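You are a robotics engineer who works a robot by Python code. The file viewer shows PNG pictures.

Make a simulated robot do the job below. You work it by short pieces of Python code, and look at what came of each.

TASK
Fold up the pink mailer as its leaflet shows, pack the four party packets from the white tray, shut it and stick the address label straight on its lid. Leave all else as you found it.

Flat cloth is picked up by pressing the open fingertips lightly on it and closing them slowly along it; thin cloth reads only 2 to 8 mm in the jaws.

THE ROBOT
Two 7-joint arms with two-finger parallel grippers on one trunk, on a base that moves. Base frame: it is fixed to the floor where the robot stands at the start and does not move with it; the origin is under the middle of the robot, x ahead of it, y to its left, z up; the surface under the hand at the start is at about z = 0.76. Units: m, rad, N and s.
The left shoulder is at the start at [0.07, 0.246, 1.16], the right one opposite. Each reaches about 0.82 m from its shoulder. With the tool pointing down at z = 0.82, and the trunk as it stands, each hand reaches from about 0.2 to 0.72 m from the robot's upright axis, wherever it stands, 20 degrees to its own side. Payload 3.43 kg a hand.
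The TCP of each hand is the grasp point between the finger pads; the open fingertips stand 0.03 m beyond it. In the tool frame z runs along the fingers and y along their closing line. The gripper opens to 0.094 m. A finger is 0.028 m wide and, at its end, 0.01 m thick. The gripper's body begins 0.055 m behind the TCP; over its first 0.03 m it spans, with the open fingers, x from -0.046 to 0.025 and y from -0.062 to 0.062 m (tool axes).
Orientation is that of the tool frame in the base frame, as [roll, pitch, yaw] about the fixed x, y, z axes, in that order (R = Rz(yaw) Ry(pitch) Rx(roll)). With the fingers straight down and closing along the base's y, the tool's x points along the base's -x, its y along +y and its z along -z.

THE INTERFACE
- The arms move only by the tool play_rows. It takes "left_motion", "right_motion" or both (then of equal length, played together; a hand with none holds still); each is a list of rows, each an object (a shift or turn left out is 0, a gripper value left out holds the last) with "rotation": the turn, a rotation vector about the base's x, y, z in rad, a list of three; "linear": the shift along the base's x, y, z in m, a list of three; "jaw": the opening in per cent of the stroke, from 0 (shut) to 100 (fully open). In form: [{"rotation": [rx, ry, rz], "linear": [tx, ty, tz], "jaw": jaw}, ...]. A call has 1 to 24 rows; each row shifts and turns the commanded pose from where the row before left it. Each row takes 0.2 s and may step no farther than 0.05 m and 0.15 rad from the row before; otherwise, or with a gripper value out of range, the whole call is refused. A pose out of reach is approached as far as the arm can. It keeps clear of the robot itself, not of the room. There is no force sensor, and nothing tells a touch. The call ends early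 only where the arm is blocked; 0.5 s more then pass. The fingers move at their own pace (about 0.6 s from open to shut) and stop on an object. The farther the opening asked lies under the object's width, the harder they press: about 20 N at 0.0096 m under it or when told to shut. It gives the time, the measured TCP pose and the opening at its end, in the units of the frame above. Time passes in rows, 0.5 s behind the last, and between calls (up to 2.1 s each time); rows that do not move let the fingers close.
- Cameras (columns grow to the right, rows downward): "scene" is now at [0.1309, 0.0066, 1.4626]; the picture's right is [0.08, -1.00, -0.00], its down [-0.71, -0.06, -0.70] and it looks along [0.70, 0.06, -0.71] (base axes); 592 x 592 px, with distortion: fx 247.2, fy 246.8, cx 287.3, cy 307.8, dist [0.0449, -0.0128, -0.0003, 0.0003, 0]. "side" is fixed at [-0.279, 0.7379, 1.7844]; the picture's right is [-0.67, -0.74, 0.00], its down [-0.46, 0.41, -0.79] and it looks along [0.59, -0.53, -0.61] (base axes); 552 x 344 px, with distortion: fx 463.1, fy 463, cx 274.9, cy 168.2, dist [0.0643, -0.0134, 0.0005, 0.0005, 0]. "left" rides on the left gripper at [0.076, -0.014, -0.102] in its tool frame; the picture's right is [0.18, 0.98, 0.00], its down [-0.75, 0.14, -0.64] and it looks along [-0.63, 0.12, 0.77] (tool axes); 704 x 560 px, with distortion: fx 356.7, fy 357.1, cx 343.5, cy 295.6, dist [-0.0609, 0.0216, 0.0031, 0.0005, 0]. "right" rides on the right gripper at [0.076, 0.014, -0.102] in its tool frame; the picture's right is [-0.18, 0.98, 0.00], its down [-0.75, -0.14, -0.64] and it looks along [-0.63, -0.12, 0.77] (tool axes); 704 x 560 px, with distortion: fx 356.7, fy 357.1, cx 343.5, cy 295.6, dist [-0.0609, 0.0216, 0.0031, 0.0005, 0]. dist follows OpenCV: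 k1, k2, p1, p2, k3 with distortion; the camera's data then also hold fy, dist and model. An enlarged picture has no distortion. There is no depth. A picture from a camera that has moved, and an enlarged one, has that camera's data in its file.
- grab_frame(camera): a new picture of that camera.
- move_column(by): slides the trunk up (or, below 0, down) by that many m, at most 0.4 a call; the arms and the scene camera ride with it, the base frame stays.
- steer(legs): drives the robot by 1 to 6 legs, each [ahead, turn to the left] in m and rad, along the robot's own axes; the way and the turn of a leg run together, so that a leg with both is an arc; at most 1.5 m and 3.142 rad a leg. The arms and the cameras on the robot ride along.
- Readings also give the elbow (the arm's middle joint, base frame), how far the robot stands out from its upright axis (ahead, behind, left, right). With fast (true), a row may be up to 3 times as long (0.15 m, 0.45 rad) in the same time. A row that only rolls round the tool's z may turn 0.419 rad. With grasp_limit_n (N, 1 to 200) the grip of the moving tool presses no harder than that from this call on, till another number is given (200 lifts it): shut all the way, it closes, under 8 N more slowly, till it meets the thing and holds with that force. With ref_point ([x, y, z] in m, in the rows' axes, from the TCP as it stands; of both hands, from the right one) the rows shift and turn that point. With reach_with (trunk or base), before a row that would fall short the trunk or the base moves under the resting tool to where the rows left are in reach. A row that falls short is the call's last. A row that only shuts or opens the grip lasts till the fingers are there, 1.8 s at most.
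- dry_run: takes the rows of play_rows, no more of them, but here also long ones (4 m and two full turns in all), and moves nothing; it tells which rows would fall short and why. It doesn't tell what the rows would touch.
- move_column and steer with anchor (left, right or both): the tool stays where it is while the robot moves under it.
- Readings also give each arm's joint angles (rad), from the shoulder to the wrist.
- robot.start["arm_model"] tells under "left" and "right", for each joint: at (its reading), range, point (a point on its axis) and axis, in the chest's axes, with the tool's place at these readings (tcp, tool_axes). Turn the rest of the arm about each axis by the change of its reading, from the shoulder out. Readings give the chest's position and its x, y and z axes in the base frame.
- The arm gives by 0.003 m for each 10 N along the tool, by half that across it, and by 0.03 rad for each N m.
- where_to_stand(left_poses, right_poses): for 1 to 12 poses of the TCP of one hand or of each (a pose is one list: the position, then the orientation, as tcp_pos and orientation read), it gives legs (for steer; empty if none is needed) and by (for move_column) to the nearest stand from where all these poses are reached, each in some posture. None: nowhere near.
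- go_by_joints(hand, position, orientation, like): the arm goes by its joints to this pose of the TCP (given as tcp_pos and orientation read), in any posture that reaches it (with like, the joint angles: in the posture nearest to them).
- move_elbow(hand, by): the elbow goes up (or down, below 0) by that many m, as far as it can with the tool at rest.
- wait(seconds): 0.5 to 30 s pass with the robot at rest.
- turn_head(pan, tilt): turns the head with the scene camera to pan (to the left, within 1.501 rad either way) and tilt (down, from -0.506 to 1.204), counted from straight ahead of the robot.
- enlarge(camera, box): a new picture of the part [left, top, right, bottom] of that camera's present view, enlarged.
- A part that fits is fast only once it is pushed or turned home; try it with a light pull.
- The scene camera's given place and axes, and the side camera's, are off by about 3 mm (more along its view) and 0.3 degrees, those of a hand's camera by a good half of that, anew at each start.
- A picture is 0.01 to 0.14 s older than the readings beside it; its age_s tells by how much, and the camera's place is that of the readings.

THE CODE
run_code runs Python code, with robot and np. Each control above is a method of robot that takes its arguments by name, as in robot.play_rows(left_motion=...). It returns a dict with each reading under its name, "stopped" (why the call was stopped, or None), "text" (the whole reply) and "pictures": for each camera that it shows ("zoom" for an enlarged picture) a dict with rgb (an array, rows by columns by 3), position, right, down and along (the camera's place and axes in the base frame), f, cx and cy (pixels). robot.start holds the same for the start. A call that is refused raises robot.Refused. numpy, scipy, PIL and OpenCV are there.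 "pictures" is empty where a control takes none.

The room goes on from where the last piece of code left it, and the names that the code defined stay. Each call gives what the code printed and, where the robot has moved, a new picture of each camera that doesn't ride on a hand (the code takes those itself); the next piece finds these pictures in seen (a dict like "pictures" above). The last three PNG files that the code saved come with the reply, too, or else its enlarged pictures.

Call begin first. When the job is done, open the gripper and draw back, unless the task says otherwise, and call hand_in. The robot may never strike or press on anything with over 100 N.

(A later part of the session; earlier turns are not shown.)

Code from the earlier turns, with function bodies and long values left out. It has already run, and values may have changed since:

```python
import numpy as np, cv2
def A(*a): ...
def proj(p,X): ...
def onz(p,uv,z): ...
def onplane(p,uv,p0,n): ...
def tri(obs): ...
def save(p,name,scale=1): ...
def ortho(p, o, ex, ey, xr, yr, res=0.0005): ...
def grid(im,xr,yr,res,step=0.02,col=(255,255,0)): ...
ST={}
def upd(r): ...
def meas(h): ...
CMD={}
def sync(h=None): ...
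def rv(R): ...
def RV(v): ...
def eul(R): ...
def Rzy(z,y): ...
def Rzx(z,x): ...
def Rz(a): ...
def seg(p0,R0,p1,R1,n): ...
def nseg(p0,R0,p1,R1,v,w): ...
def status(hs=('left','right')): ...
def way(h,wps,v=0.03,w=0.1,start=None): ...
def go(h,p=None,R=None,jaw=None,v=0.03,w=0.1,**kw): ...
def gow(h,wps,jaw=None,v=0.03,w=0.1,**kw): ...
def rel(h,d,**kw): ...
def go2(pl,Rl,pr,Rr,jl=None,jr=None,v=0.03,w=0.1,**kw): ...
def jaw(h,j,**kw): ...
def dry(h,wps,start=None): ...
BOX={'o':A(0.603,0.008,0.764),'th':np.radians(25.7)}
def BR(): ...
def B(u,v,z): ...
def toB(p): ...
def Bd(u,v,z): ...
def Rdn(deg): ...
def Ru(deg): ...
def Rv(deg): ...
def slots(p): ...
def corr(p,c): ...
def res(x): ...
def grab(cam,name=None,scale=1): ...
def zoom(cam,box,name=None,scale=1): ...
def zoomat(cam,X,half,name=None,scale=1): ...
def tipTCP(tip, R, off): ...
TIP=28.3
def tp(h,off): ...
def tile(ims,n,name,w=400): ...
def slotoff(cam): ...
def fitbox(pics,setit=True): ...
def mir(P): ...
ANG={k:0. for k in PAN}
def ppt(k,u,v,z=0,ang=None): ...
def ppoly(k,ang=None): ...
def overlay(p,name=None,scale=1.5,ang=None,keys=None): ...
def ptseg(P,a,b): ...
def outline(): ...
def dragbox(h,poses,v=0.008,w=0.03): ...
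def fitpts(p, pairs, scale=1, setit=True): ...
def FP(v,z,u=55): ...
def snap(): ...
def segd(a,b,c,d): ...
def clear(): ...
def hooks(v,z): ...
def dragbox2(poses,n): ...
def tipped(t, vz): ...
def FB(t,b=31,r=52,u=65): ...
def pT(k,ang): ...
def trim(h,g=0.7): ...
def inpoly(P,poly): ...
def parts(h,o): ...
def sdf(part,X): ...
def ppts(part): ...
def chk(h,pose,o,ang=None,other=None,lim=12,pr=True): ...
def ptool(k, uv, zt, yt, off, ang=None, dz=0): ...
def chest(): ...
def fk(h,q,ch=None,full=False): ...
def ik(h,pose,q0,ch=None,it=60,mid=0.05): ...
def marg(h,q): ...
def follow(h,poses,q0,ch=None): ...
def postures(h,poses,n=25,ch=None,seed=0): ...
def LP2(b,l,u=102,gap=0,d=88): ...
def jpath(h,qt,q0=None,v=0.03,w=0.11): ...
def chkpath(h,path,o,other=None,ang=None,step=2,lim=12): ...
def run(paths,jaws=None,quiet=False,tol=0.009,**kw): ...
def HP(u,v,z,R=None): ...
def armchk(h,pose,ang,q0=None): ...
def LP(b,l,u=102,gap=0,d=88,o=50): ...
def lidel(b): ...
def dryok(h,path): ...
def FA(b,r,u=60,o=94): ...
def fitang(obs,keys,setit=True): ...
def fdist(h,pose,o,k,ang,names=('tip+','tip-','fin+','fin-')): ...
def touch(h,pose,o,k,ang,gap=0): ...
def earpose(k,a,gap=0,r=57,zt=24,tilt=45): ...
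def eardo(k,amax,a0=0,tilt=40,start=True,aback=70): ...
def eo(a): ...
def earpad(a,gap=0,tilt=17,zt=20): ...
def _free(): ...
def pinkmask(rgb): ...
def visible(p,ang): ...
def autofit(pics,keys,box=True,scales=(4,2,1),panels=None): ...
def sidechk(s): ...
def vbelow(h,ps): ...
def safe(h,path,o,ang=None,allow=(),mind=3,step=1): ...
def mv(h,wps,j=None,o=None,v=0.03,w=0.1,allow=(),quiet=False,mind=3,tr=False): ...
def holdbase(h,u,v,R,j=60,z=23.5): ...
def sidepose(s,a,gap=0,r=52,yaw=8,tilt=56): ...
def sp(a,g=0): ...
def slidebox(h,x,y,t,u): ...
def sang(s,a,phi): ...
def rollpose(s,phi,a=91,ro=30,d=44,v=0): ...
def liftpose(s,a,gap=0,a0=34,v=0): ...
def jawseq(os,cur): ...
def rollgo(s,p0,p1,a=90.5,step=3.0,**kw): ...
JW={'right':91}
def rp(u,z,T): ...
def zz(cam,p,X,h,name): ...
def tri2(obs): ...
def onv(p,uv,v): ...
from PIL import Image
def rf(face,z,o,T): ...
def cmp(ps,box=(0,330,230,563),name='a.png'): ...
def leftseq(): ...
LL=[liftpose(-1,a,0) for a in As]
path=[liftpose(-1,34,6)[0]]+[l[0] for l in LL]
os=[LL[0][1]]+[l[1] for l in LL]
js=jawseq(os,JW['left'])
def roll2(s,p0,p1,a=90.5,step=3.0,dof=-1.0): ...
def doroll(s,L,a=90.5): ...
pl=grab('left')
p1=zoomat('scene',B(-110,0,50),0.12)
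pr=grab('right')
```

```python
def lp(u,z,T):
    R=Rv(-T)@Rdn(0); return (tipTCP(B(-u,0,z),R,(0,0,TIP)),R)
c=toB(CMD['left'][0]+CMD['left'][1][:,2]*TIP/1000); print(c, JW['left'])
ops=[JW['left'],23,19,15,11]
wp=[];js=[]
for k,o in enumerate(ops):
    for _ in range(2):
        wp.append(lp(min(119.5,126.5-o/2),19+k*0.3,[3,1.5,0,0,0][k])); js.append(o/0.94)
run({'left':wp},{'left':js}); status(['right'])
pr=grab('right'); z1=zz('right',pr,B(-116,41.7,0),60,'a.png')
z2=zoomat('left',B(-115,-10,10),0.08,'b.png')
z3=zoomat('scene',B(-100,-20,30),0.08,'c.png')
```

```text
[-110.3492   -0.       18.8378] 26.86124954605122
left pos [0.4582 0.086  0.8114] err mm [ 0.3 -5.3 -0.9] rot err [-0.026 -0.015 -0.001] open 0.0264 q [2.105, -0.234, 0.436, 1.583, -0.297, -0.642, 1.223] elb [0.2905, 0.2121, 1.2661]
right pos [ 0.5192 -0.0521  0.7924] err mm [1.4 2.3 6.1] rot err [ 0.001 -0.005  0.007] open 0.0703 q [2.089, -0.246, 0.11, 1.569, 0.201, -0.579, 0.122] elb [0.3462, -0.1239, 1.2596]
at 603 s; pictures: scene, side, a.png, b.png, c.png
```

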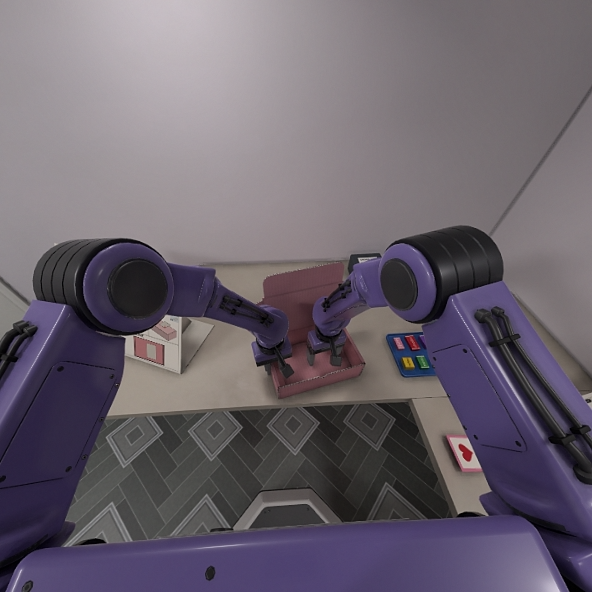

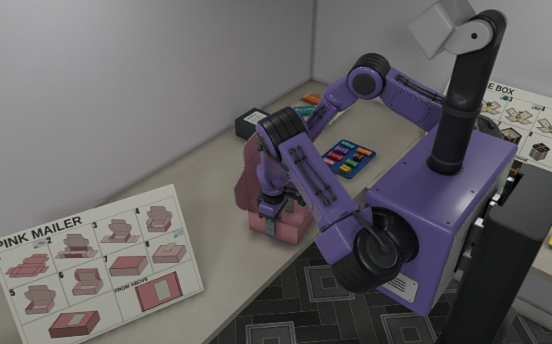

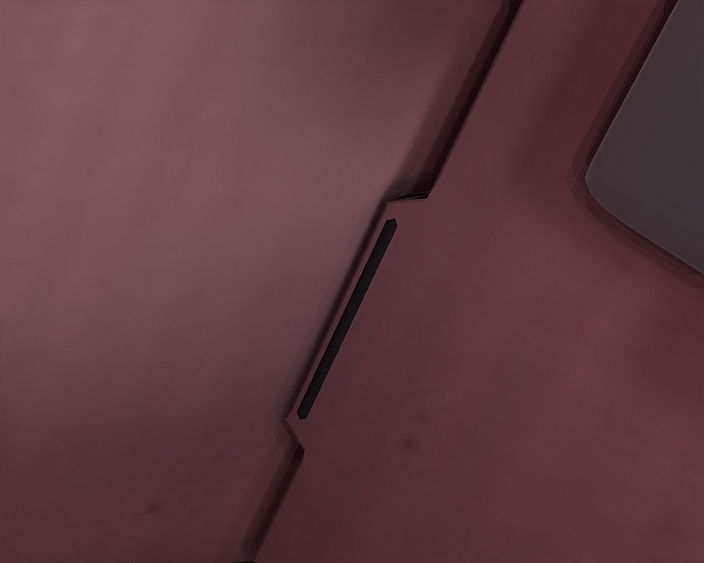

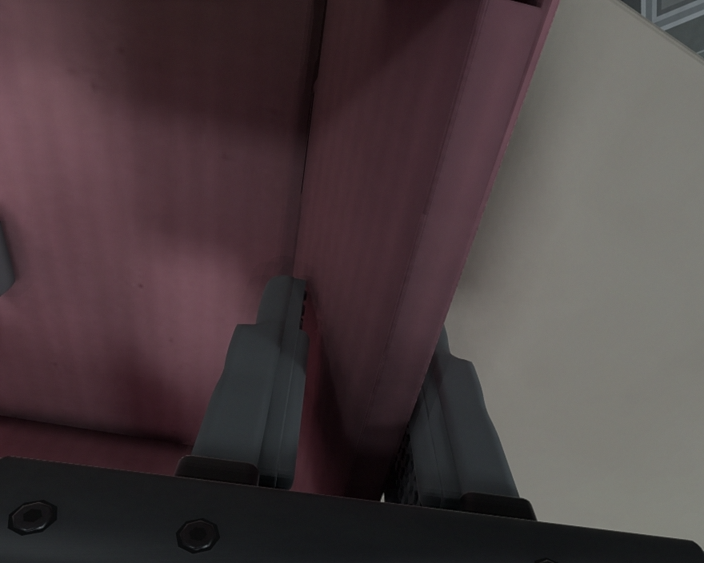

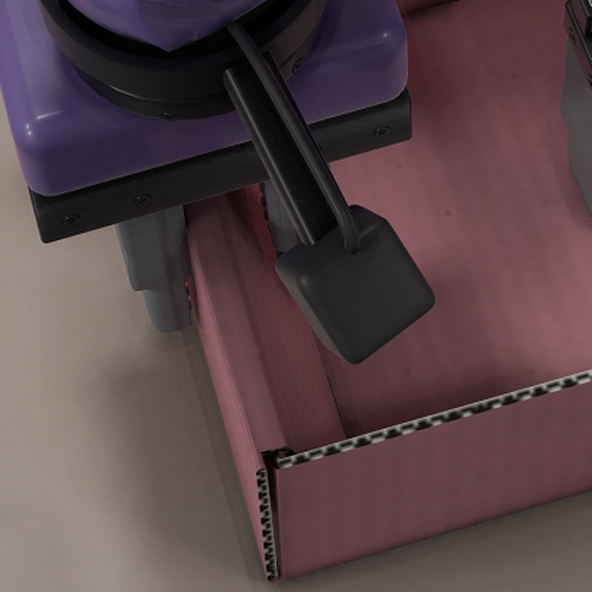

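```python
for uv in [(388,203),(287,420),(428,198),(304,450)]:
    print(uv,toB(onz(z1,uv,BOX['o'][2])[0]).round(1), onv(z1,uv,26.7 if uv[1]<300 else 56.7).round(1))
run({'left':[lp(115,20,2)]*3},{'left':21/0.94}); JW['left']=21
zs=zoomat('scene',B(-115,-76,55),0.03,'a.png')
zl=zoomat('left',B(-112,-70,50),0.04,'b.png')
pr=grab('right'); z1=zz('right',pr,B(-116,41.7,0),60,'c.png')
```

```text
(388, 203) [-95.1  28.7   0. ] [-92.7  26.7   2.6]
(287, 420) [-95.   55.6   0. ] [-96.   56.7  -1.1]
(428, 198) [-98.6  28.8   0. ] [-96.1  26.7   2.7]
(304, 450) [-98.2  60.4   0. ] [-94.9  56.7   3.6]
left pos [0.4593 0.0876 0.8114] err mm [ 0.  -0.4 -0.7] rot err [-0.004 -0.005 -0.002] open 0.0252 q [2.107, -0.227, 0.436, 1.59, -0.302, -0.63, 1.215] elb [0.2889, 0.2171, 1.2683]
at 603 s; pictures: scene, side, a.png, b.png, c.png
```

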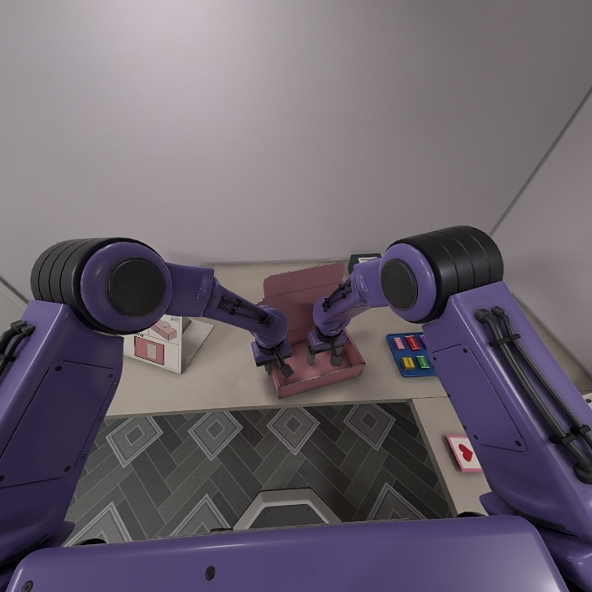

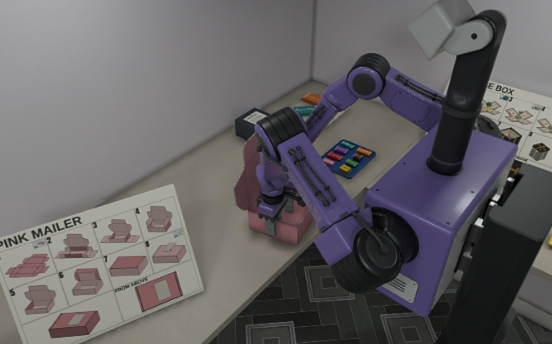

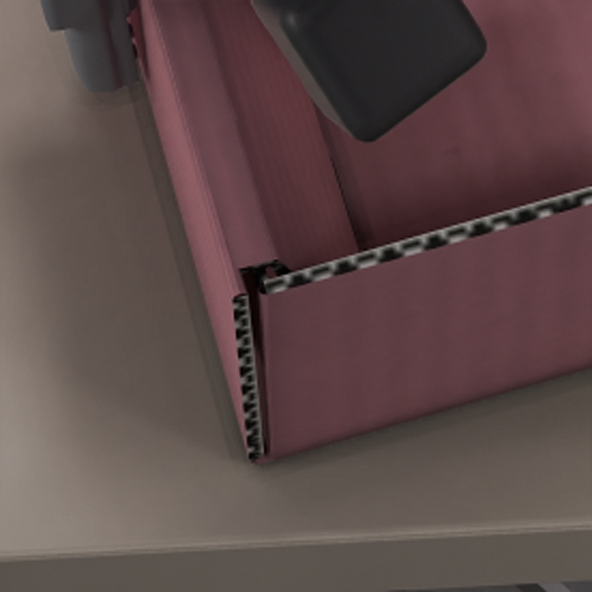

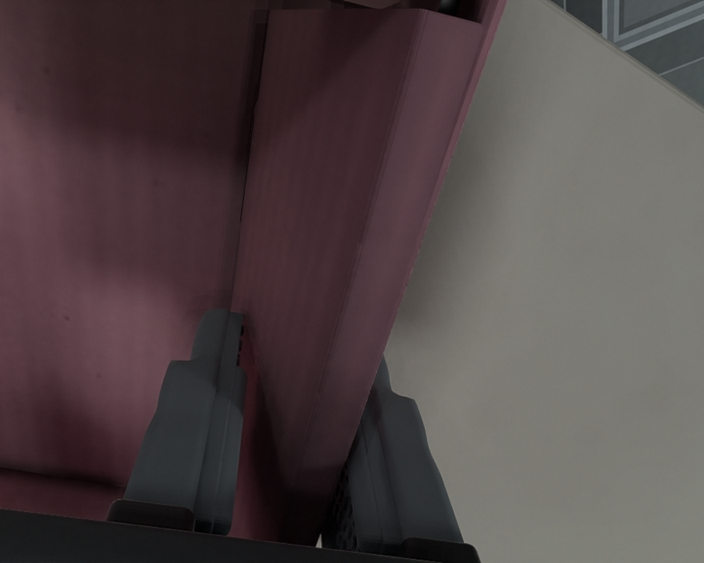

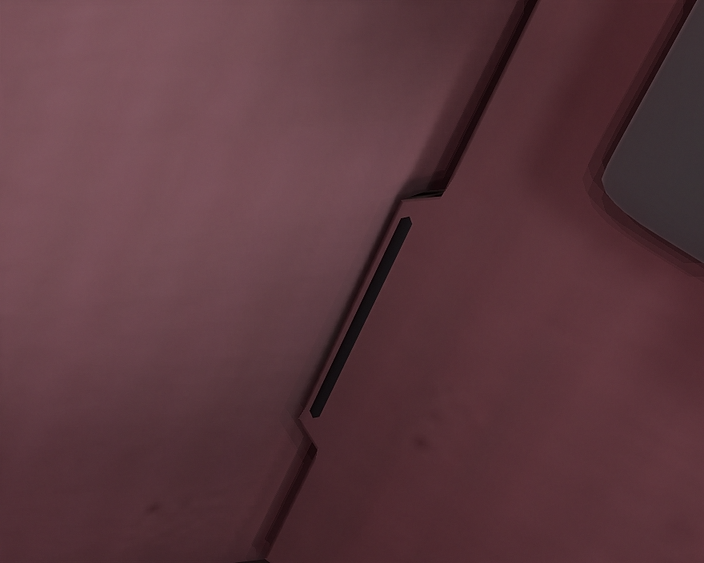

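```python
def lq(o,z,T):
    uo=127.6+max(0,-T)*1.0-min(max(T,0)*0.35,2.5)
    return lp(uo-o/2*np.cos(np.radians(T)),z+o/2*np.sin(np.radians(T)),T)
run({'left':[lq(28,19,1),lq(29,15,0),lq(30,12,0),lq(30,11,0)]},{'left':[28/.94,28/.94,31.2/.94,31.2/.94]})
run({'left':[lq(28,11,0)]*3},{'left':0},grasp_limit_n=18)
for T in (2,4,6,8):
    o=ST['left_opening']*1000-1
    run({'left':[lq(o,11,T-1),lq(o,11,T)]})
status(['right'])
pr=grab('right'); z1=zz('right',pr,B(-116,41.7,0),60,'a.png')
z2=zoomat('left',B(-115,-10,10),0.08,'b.png')
```

```text
left pos [0.4605 0.0854 0.8046] err mm [-0.1  0.5  1.5] rot err [-0.001 -0.002  0.004] open 0.0318 q [2.07, -0.248, 0.442, 1.541, -0.328, -0.688, 1.279] elb [0.2938, 0.2093, 1.2557]
left pos [0.4598 0.0858 0.8043] err mm [-0.4 -0.   1.2] rot err [-0.015 -0.013 -0.   ] open 0.0268 q [2.072, -0.234, 0.443, 1.555, -0.342, -0.663, 1.269] elb [0.2923, 0.2138, 1.2584]
left pos [0.4595 0.0879 0.8051] err mm [-0.1  0.8  1.5] rot err [-0.01  -0.007 -0.   ] open 0.0228 q [2.077, -0.211, 0.445, 1.58, -0.354, -0.623, 1.244] elb [0.2924, 0.2178, 1.2593]
left pos [0.4595 0.0893 0.8051] err mm [0.7 0.  1.3] rot err [-0.004 -0.005 -0.002] open 0.0196 q [2.08, -0.188, 0.447, 1.604, -0.368, -0.583, 1.223] elb [0.2966, 0.2259, 1.2595]
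left pos [0.4578 0.0906 0.8048] err mm [-0.2 -0.4  0.8] rot err [ 0.01  -0.    -0.004] open 0.0185 q [2.082, -0.171, 0.449, 1.618, -0.377, -0.559, 1.206] elb [0.2956, 0.2312, 1.2646]
left pos [0.4576 0.091  0.8047] err mm [-0.  -1.1  0.6] rot err [ 0.017  0.005 -0.002] open 0.0186 q [2.082, -0.15, 0.45, 1.637, -0.387, -0.524, 1.185] elb [0.292, 0.2359, 1.2608]
right pos [ 0.5193 -0.052   0.7924] err mm [1.5 2.4 6.1] rot err [ 0.001 -0.005  0.007] open 0.0702 q [2.089, -0.244, 0.11, 1.569, 0.201, -0.579, 0.12] elb [0.3472, -0.1232, 1.2589]
at 610 s; pictures: scene, side, a.png, b.png
```

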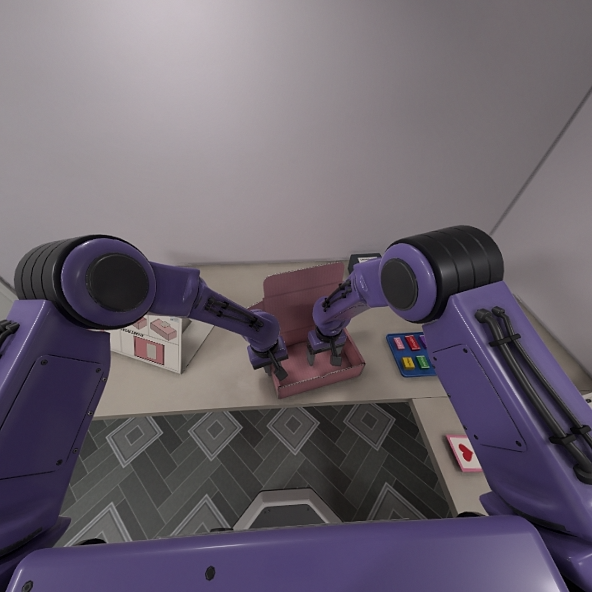

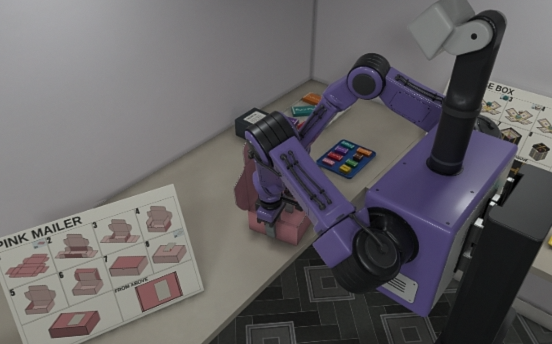

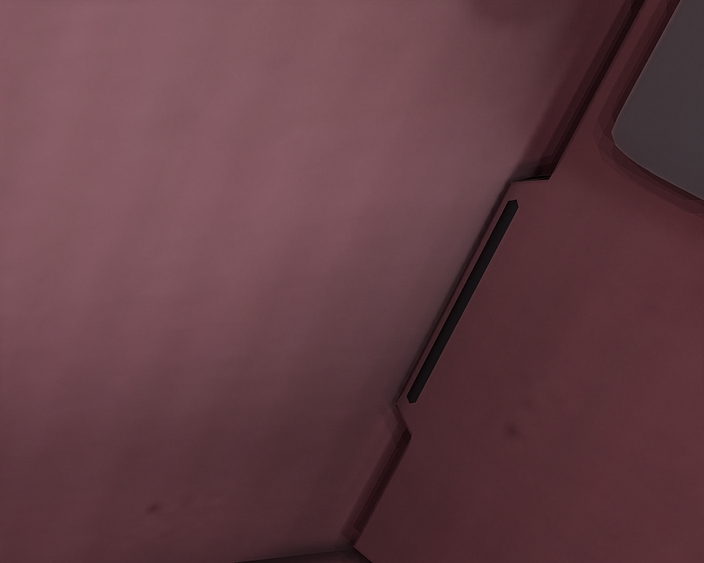

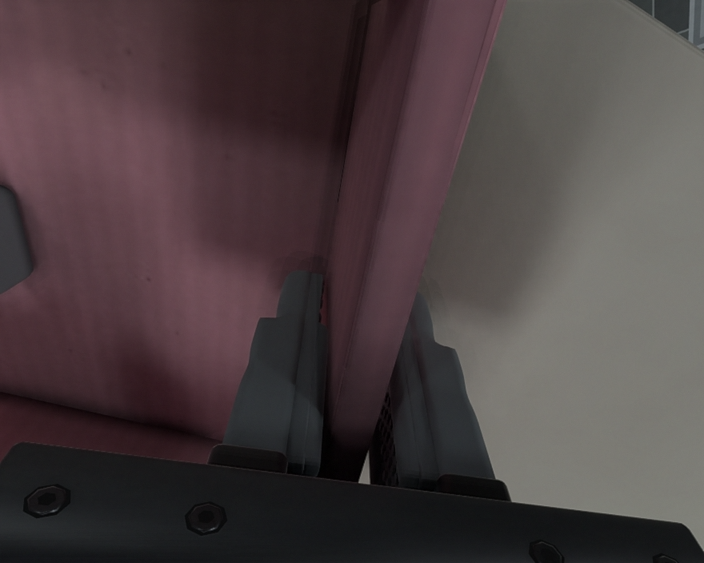

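```python
run({'left':[lq(19,11,7)]*2},{'left':0},grasp_limit_n=3,quiet=True)
run({'left':[lq(o_,z_,T_) for o_,z_,T_ in [(19.5,11,5),(20,11,3),(20.5,10.5,1),(21.5,10.5,-1),(23,10,-2.5),(23,10,-2.5)]]})
run({'left':[lq(19,10,-2.5)]*3},{'left':0},grasp_limit_n=34)
for T in (-1,0.5,2):
    o=ST['left_opening']*1000-1.5
    run({'left':[lq(max(o,13.5),10,T-0.7),lq(max(o,13.5),10,T)]})
    if ST['left_opening']<0.0135: break
status(['right'])
pr=grab('right'); z1=zz('right',pr,B(-116,41.7,0),50,'a.png')
z2=zoomat('left',B(-115,-50,10),0.04,'b.png')
```

```text
left pos [0.4597 0.0882 0.8035] err mm [ 1.  -1.1  1.9] rot err [-0.013 -0.004 -0.001] open 0.022 q [2.054, -0.232, 0.457, 1.532, -0.379, -0.731, 1.33] elb [0.2964, 0.2142, 1.2557]
left pos [0.457  0.0918 0.8036] err mm [-1.   0.6  1.9] rot err [-0.02  -0.009 -0.001] open 0.0154 q [2.058, -0.223, 0.456, 1.545, -0.382, -0.717, 1.319] elb [0.2963, 0.2146, 1.2552]
left pos [0.4575 0.0929 0.804 ] err mm [0.2 0.1 2. ] rot err [-0.009 -0.002 -0.001] open 0.0132 q [2.061, -0.216, 0.454, 1.557, -0.387, -0.7, 1.314] elb [0.2971, 0.222, 1.2572]
right pos [ 0.5193 -0.0522  0.7924] err mm [1.5 2.2 6.1] rot err [ 0.001 -0.005  0.007] open 0.0702 q [2.087, -0.243, 0.108, 1.567, 0.199, -0.579, 0.12] elb [0.3476, -0.1256, 1.261]
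at 615 s; pictures: scene, side, a.png, b.png
```

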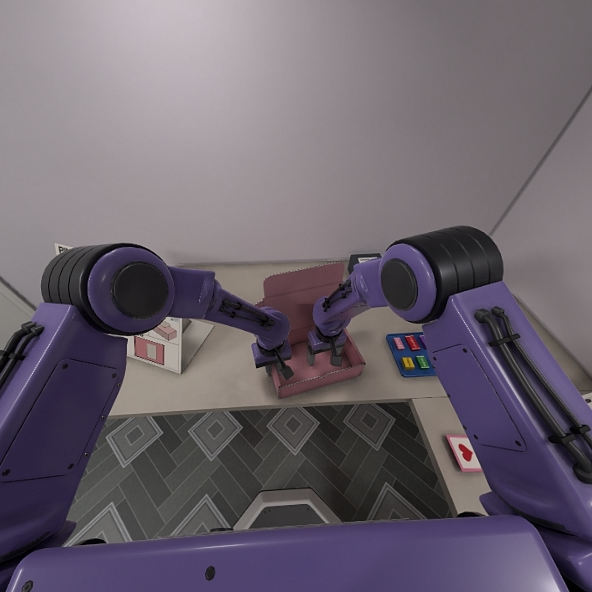

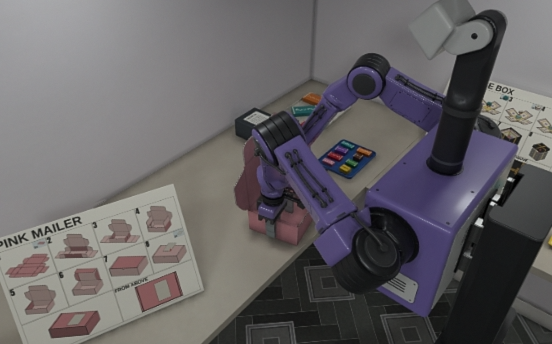

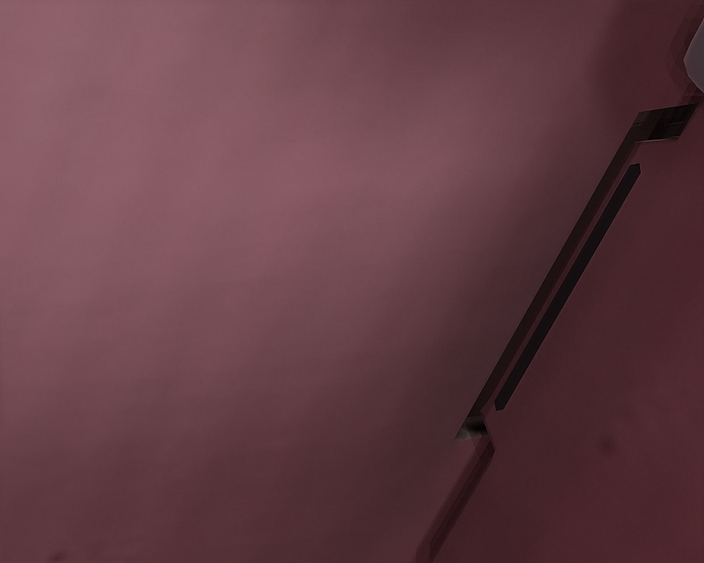

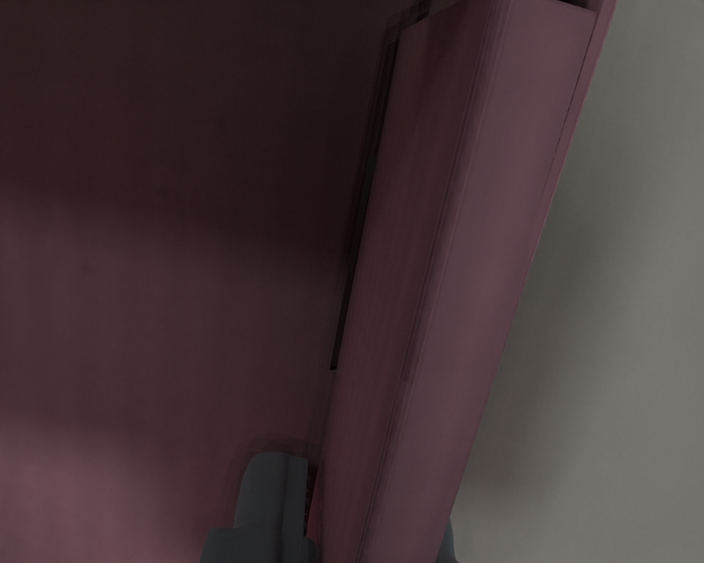

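```python
run({'left':[lp(121,10,-0.5)]*4},{'left':0},grasp_limit_n=6)
run({'left':[lp(121,z,-0.5) for z in (9,8,7,6,5,4)]}); status(['right'])
pr=grab('right'); za=zz('right',pr,B(-116,41.7,0),50,None)
run({'left':[lp(121,6,0),lp(121,7.5,0)]},quiet=True)
run({'left':[lp(121,7.5,0)]*3},{'left':19/0.94},grasp_limit_n=200)
run({'left':[lp(121,8,0)]*3},{'left':25/0.94})
pr=grab('right'); zb=zz('right',pr,B(-116,41.7,0),50,None)
cmp([za,zb],box=(420,80,704,480))
z2=zoomat('left',B(-115,-30,10),0.07,'b.png')
```

```text
left pos [0.4577 0.0923 0.8013] err mm [ 0.2 -0.2 -0.8] rot err [-0.001  0.    -0.001] open 0.0138 q [2.059, -0.216, 0.454, 1.557, -0.389, -0.695, 1.311] elb [0.2971, 0.222, 1.2572]
left pos [0.4569 0.0913 0.7978] err mm [-0.6 -1.2  1.7] rot err [-0.002 -0.006 -0.002] open 0.014 q [2.051, -0.222, 0.447, 1.553, -0.396, -0.679, 1.309] elb [0.2968, 0.2143, 1.2552]
right pos [ 0.5193 -0.0522  0.7924] err mm [1.5 2.2 6.1] rot err [ 0.001 -0.005  0.007] open 0.0702 q [2.086, -0.243, 0.108, 1.567, 0.199, -0.579, 0.12] elb [0.3463, -0.1237, 1.2601]
left pos [0.4575 0.0924 0.7984] err mm [ 0.1 -0.3 -1.2] rot err [-0.001 -0.002  0.007] open 0.0188 q [2.056, -0.216, 0.447, 1.562, -0.393, -0.67, 1.307] elb [0.2971, 0.2195, 1.2554]
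left pos [0.4568 0.0917 0.7999] err mm [-0.6 -1.  -0.2] rot err [ 0.    -0.004  0.007] open 0.0248 q [2.059, -0.216, 0.447, 1.566, -0.393, -0.668, 1.309] elb [0.297, 0.217, 1.2546]
at 620 s; pictures: scene, side, a.png, b.png
```

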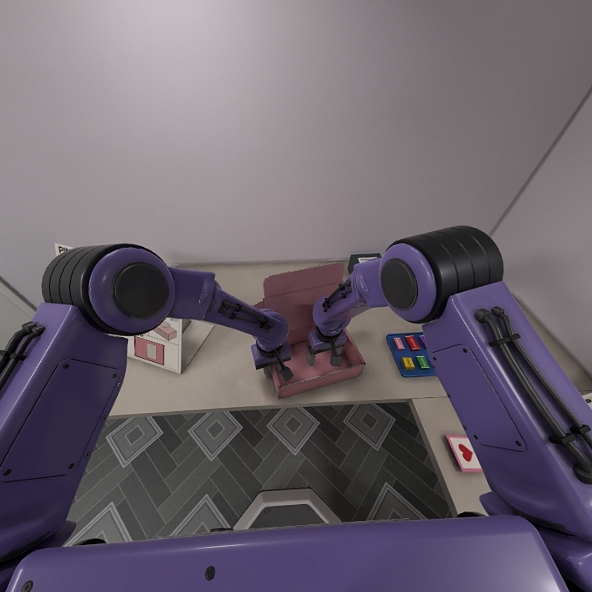

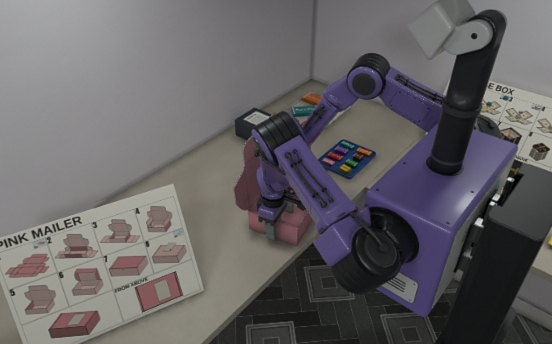

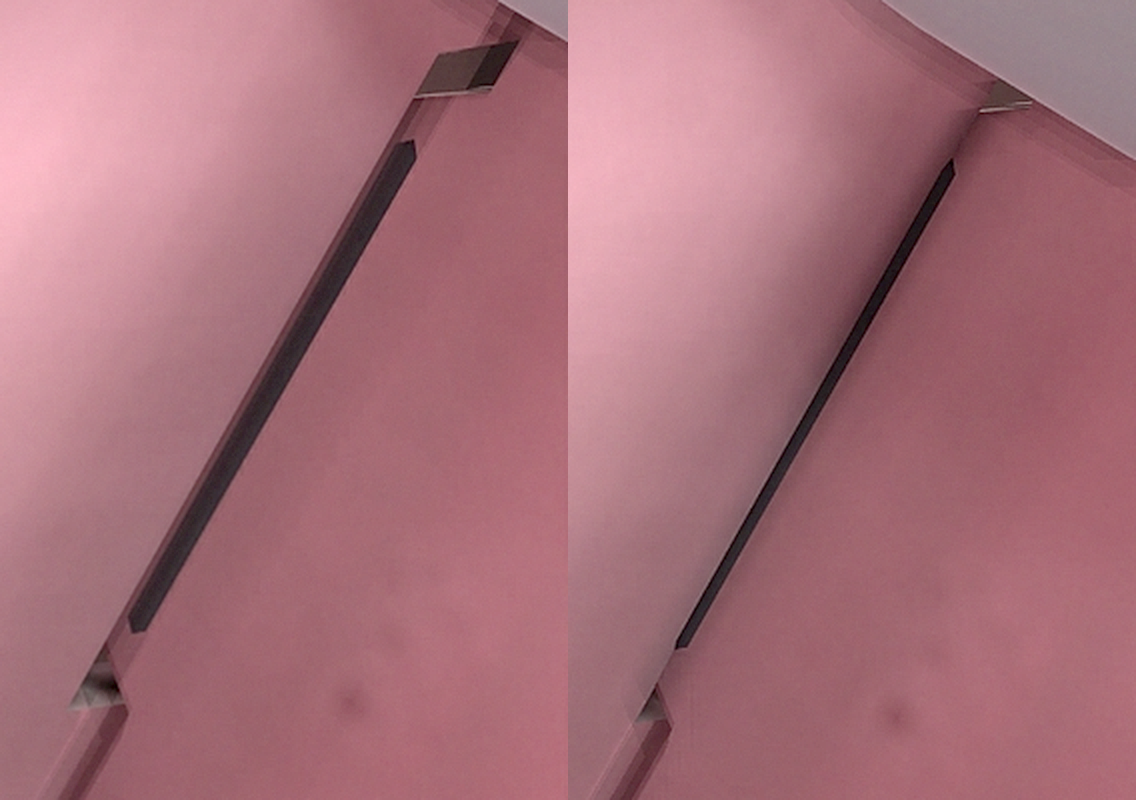

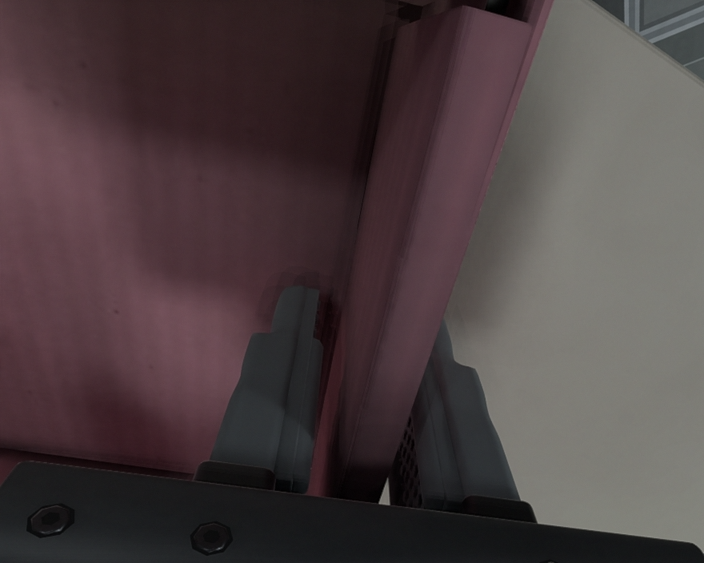

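```python
def lf(face,z,o,T): return lp(face+o/2,z,T)
run({'left':[lp(121,8,0)]*2},{'left':34/0.94},quiet=True)
gow('left',[lp(121.5,84,0)],v=0.02)
run({'left':[lf(112,84,34,0),lf(121,84,34,0),lf(121,84,34,0)]})
run({'left':[lf(121,z,34,0) for z in (81,78,76,75,74,73,72,71,70,69,68,67,66,65.5)]},tol=0.013)
pr=grab('right'); zc=zz('right',pr,B(-116,41.7,0),50,None)
z2=zoomat('left',B(-116,-20,50),0.08,'b.png')
run({'left':[lf(121,z,34,0) for z in (68,71,74,78,84,90)]})
pr=grab('right'); zd=zz('right',pr,B(-116,41.7,0),50,None)
cmp([zb,zc,zd],box=(440,80,704,480))
zs=zoomat('scene',B(-100,0,30),0.08,'c.png')
```

```text
left pos [0.459  0.0928 0.8754] err mm [ 1.8 -0.3 -0.7] rot err [-0.     0.004  0.007] open 0.0339 q [2.243, -0.133, 0.532, 1.653, -0.312, -0.817, 1.321] elb [0.2717, 0.2325, 1.3035]
left pos [0.4496 0.1064 0.8752] err mm [-1.3 -2.  -0.9] rot err [-0.002  0.003  0.007] open 0.0339 q [2.264, -0.105, 0.515, 1.703, -0.326, -0.787, 1.3] elb [0.2703, 0.2466, 1.3077]
left pos [0.452  0.1051 0.8653] err mm [ 1.1 -3.3  7.7] rot err [-0.013 -0.007  0.006] open 0.0339 q [2.239, -0.112, 0.501, 1.696, -0.34, -0.749, 1.288] elb [0.2735, 0.2436, 1.304]
left pos [0.45   0.1071 0.8825] err mm [-0.9 -1.3  0.4] rot err [-0.003  0.001  0.004] open 0.0339 q [2.276, -0.093, 0.524, 1.714, -0.335, -0.798, 1.312] elb [0.266, 0.2467, 1.3147]
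at 628 s; pictures: scene, side, b.png, a.png, c.png
```

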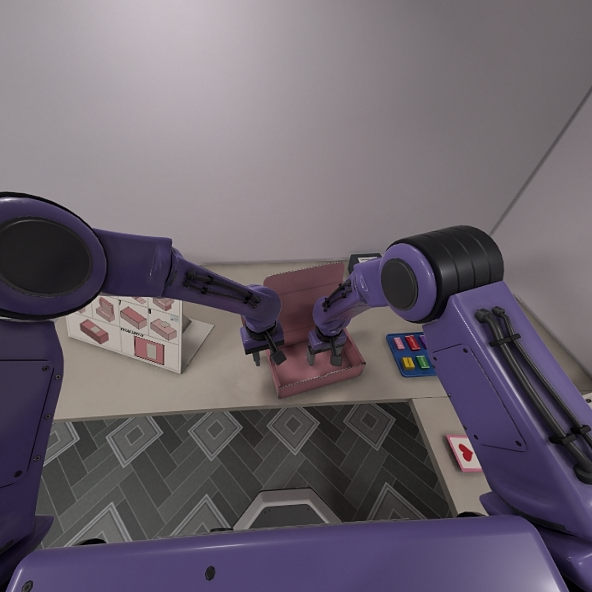

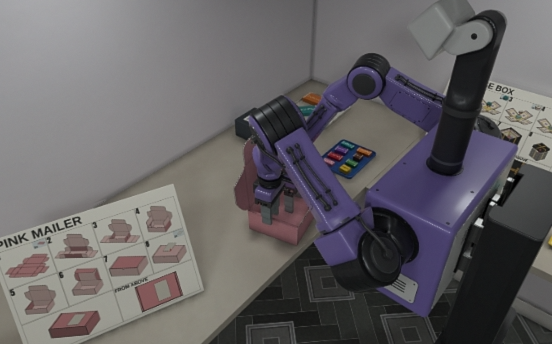

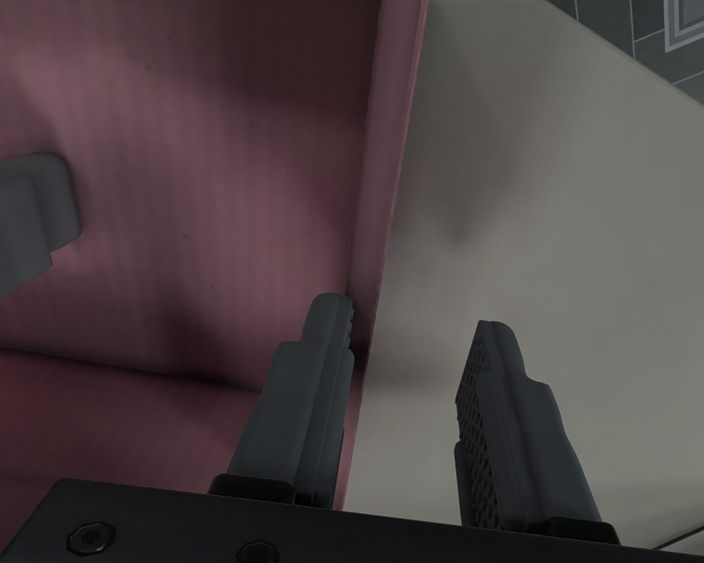

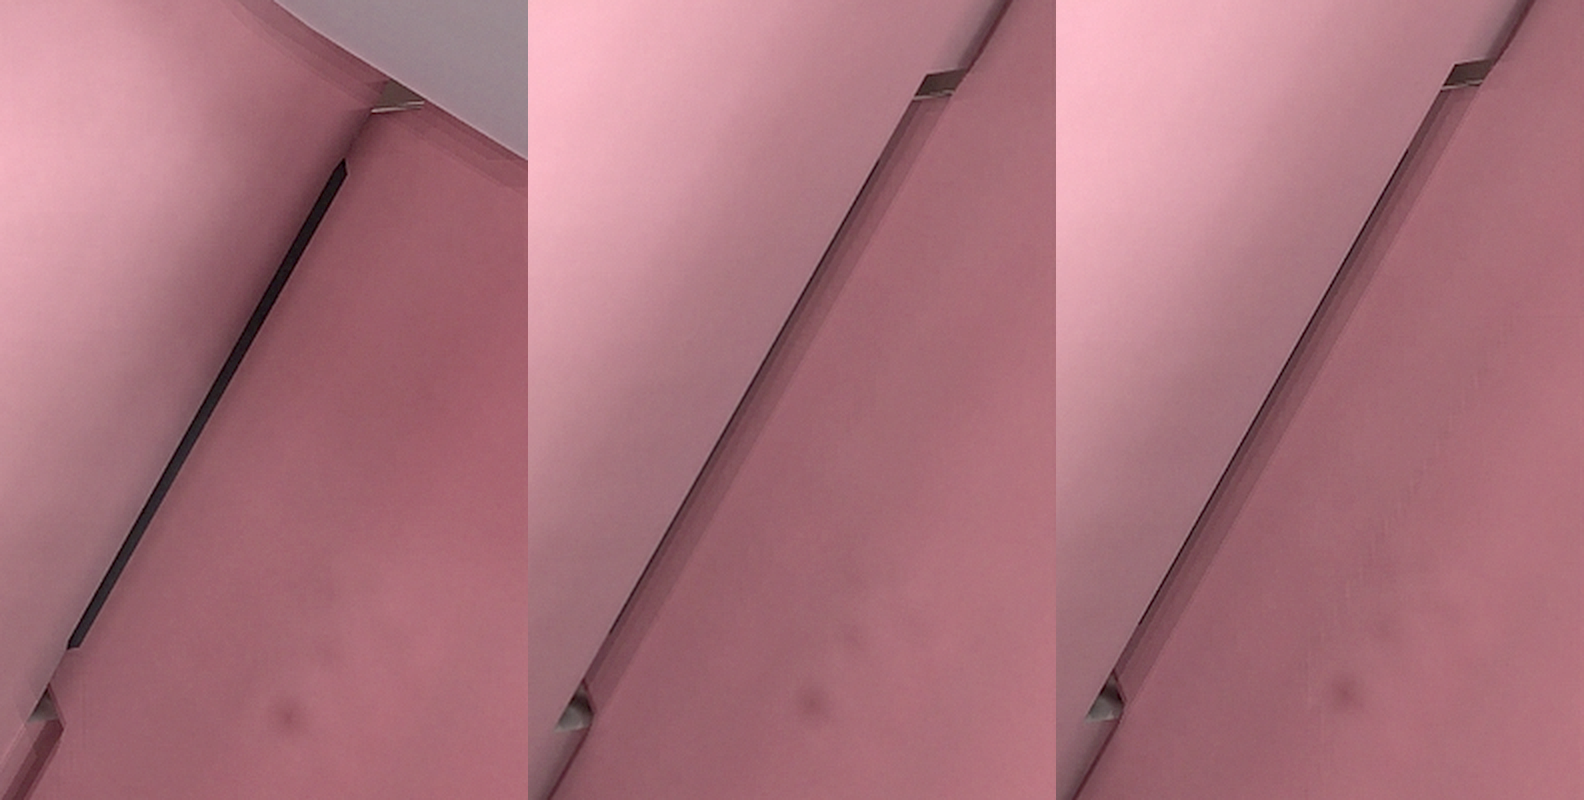

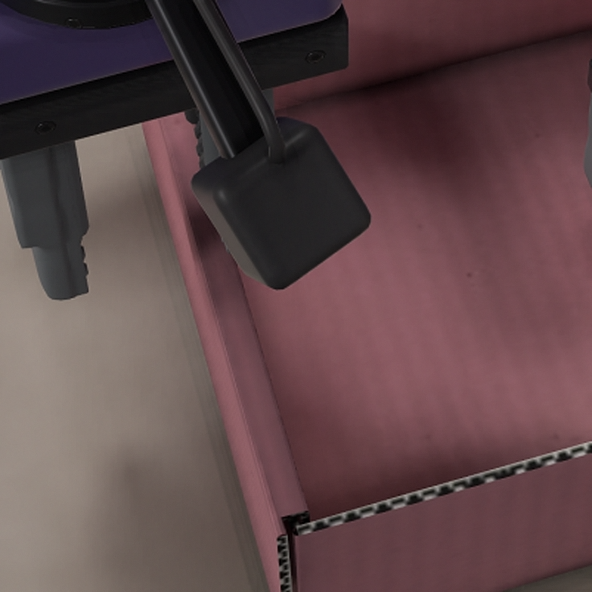

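```python
go('left',lf(121,125,34,0)[0],quiet=True); trim('left')
pr=grab('right'); za=zz('right',pr,B(116,-41.7,0),60,None)
go('right',CMD['right'][0]+A(0,0,0.012),v=0.006,quiet=True)
go('right',B(38,-5,122),v=0.025,jaw=34/0.94); trim('right')
ANG.update(oL=90,sL=90,iL=90,eFL=90,eBL=90)
ps=zoomat('scene',B(0,0,60),0.2); pl=grab('left'); pr=grab('right')
autofit([ps,pl,pr],['front','back','lid'])
gow('right',[rf(119,92,34,0),rf(119,84,34,0)],v=0.025); trim('right')
run({'right':[rf(119,z,34,0) for z in (84,81,78,76,75,74,73,72,71,70,69,68,67,66,65)]},tol=0.013)
z2=zoomat('right',B(116,-20,50),0.08,'b.png')
run({'right':[rf(119,z,34,0) for z in (68,71,74,78,84,92)]})
mv('right',[(B(60,-5,122),Rdn(0)),(B(38,0,105),Rdn(0))])
pr=grab('right'); zb=zz('right',pr,B(116,-41.7,0),60,None); zc=zz('right',pr,B(116,41.7,0),50,None); zd=zz('right',pr,B(-116,-41.7,0),50,None)
tile([za,zb,zc,zd],'a.png') if False else None
Image.fromarray(np.vstack([np.hstack([za['rgb'],zb['rgb']]),np.hstack([zc['rgb'],zd['rgb']])])).save('a.png')
```

```text
right pos [ 0.5136 -0.0568  0.8847] err mm [ 0.4 -0.5 -1.1] rot err [ 0.003 -0.003  0.006] open 0.0343 q [2.367, -0.206, 0.166, 1.719, 0.236, -0.724, 0.162] elb [0.3071, -0.1378, 1.3281]
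box [ 0.5031 -0.0189] 22.04 {'front': 89.7, 'back': 87.0, 'lid': 1.4} n 432 med 1.1
right pos [ 0.5549 -0.1459  0.8781] err mm [ 0.7 -0.9  2. ] rot err [ 0.002 -0.003  0.003] open 0.0343 q [2.293, -0.021, 0.038, 1.648, 0.169, -0.745, 0.014] elb [0.3358, -0.1933, 1.3185]
right pos [ 0.5548 -0.1437  0.8653] err mm [0.6 1.3 8.2] rot err [ 0.005  0.001 -0.001] open 0.0343 q [2.257, -0.021, 0.038, 1.63, 0.168, -0.731, 0.014] elb [0.3403, -0.1888, 1.3063]
right pos [ 0.5527 -0.1436  0.883 ] err mm [-1.5  1.4 -1.1] rot err [-0.004  0.001 -0.002] open 0.0343 q [2.307, -0.028, 0.04, 1.651, 0.175, -0.768, 0.033] elb [0.3312, -0.1902, 1.3174]
n 4 tcp range [ 38.  -5. 105.] [111.  -0. 122.] {}
right pos [ 0.517  -0.0542  0.867 ] err mm [-0.4 -0.1 -1.8] rot err [-0.004  0.001 -0.004] open 0.0343 q [2.307, -0.22, 0.157, 1.674, 0.229, -0.716, 0.185] elb [0.3157, -0.13, 1.3173]
at 639 s; pictures: scene, side, b.png, a.png
```

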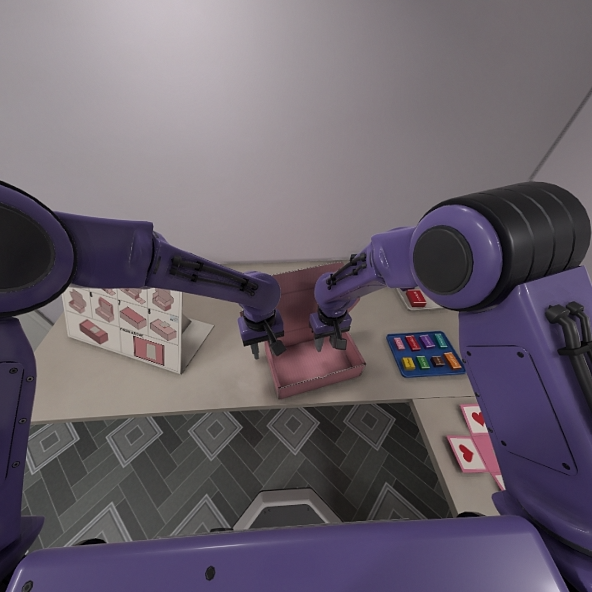

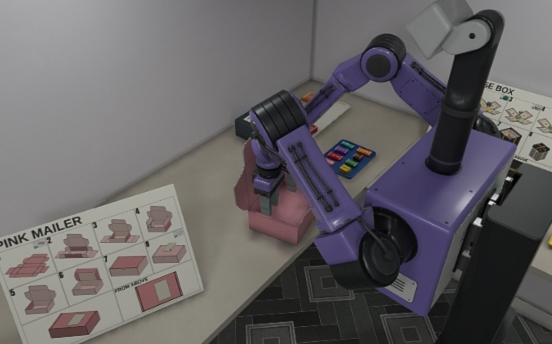

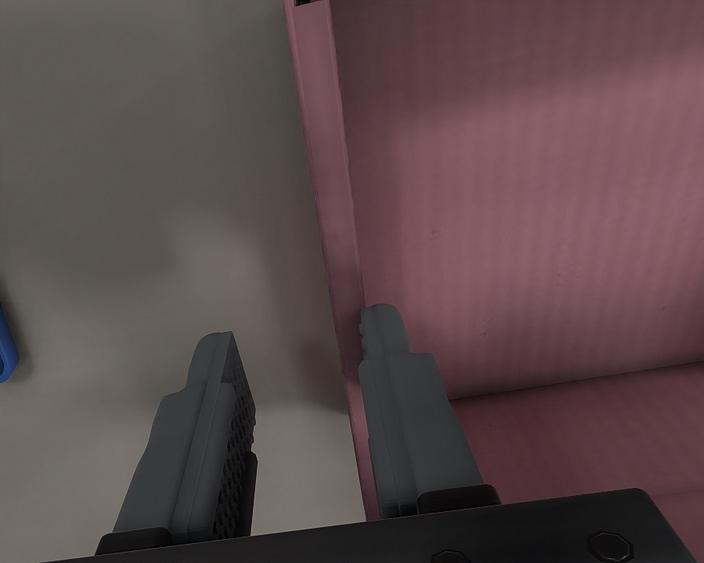

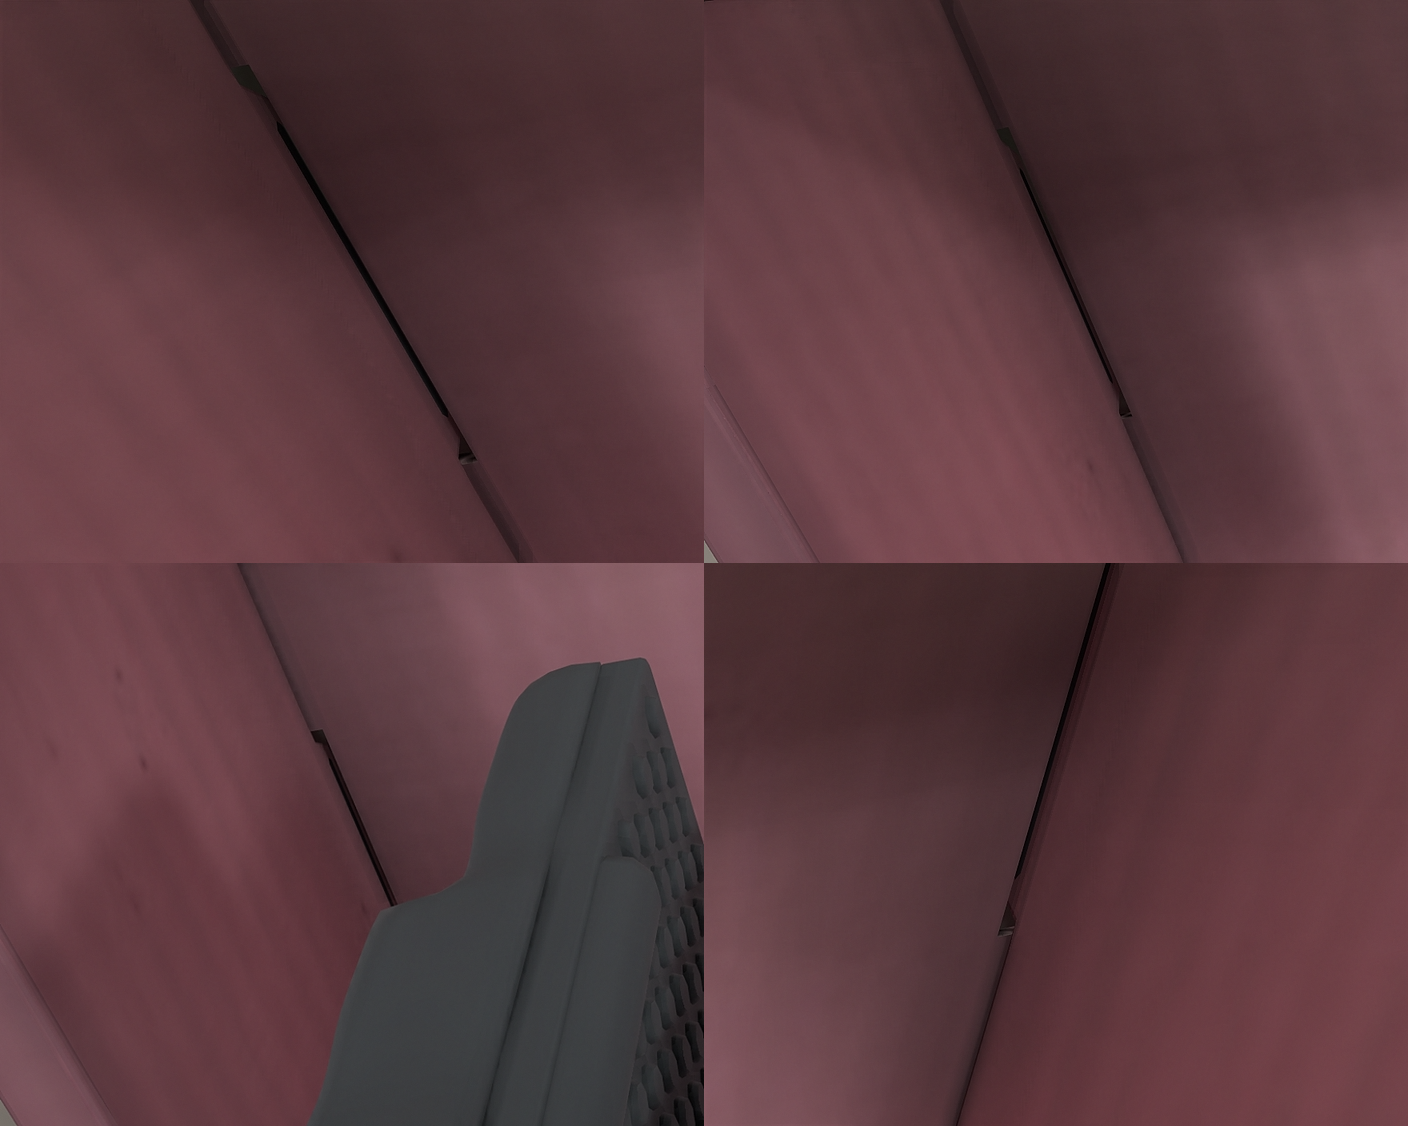

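```python
go2 and None
mv('right',[(B(30,-20,125),Rdn(0)),(B(20,-60,190),Rdn(0))])
mv('left',[(B(-190,-50,190),Rdn(0))]); clear()
upd(robot.turn_head(pan=-0.55,tilt=0.7))
zs=zoomat('scene',A(0.87,-0.47,0.78),0.2,'a.png',1.7)
zd=zoomat('side',A(0.87,-0.42,0.78),0.25,'b.png',1.7)
zl=zoomat('scene',A(0.87,-0.22,0.82),0.11,'c.png',1.5)
P=fk('right',A(ST['right_joint angles']),None,True)[2]
print(np.round(P,3)); print(np.linalg.norm(P[3]-P[1]),np.linalg.norm(P[5]-P[3]),np.linalg.norm(meas('right')[0]-P[5]))
print(robot.start['arm_model']['right']['range'])
```

```text
n 4 tcp range [ 20. -60. 125.] [ 30. -20. 190.] {}
right pos [ 0.456  -0.0589  0.9541] err mm [1.  1.1 0.3] rot err [-0.004  0.001 -0.002] open 0.0343 q [2.677, -0.195, 0.251, 1.972, 0.29, -0.785, 0.216] elb [0.2395, -0.1513, 1.3864]
n 3 tcp range [-190.  -50.  165.] [-154.  -17.  190.] {}
left pos [0.3852 0.1405 0.9537] err mm [-0.3  2.1 -0.1] rot err [0.001 0.006 0.001] open 0.0339 q [2.592, 0.073, 0.552, 2.056, -0.311, -0.822, 1.321] elb [0.1984, 0.285, 1.3818]
leaflet: forearm 0.284 tool 0.239 cam 0.331
[[ 0.091 -0.166  1.147]
 [ 0.102 -0.234  1.147]
 [ 0.137 -0.212  1.223]
 [ 0.243 -0.149  1.387]
 [ 0.325 -0.112  1.321]
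 [ 0.456 -0.059  1.144]
 [ 0.456 -0.059  1.089]]
0.29109501608344324 0.33582552306499114 0.18925982366193653
[[-1.15192, 2.96706], [-0.40143, 2.56563], [-2.56563, 2.56563], [0.03491, 2.51327], [-2.86234, 2.86234], [-2.86234, 2.86234], [-3.00197, 3.00197]]
at 644 s; pictures: scene, side, a.png, b.png, c.png
```

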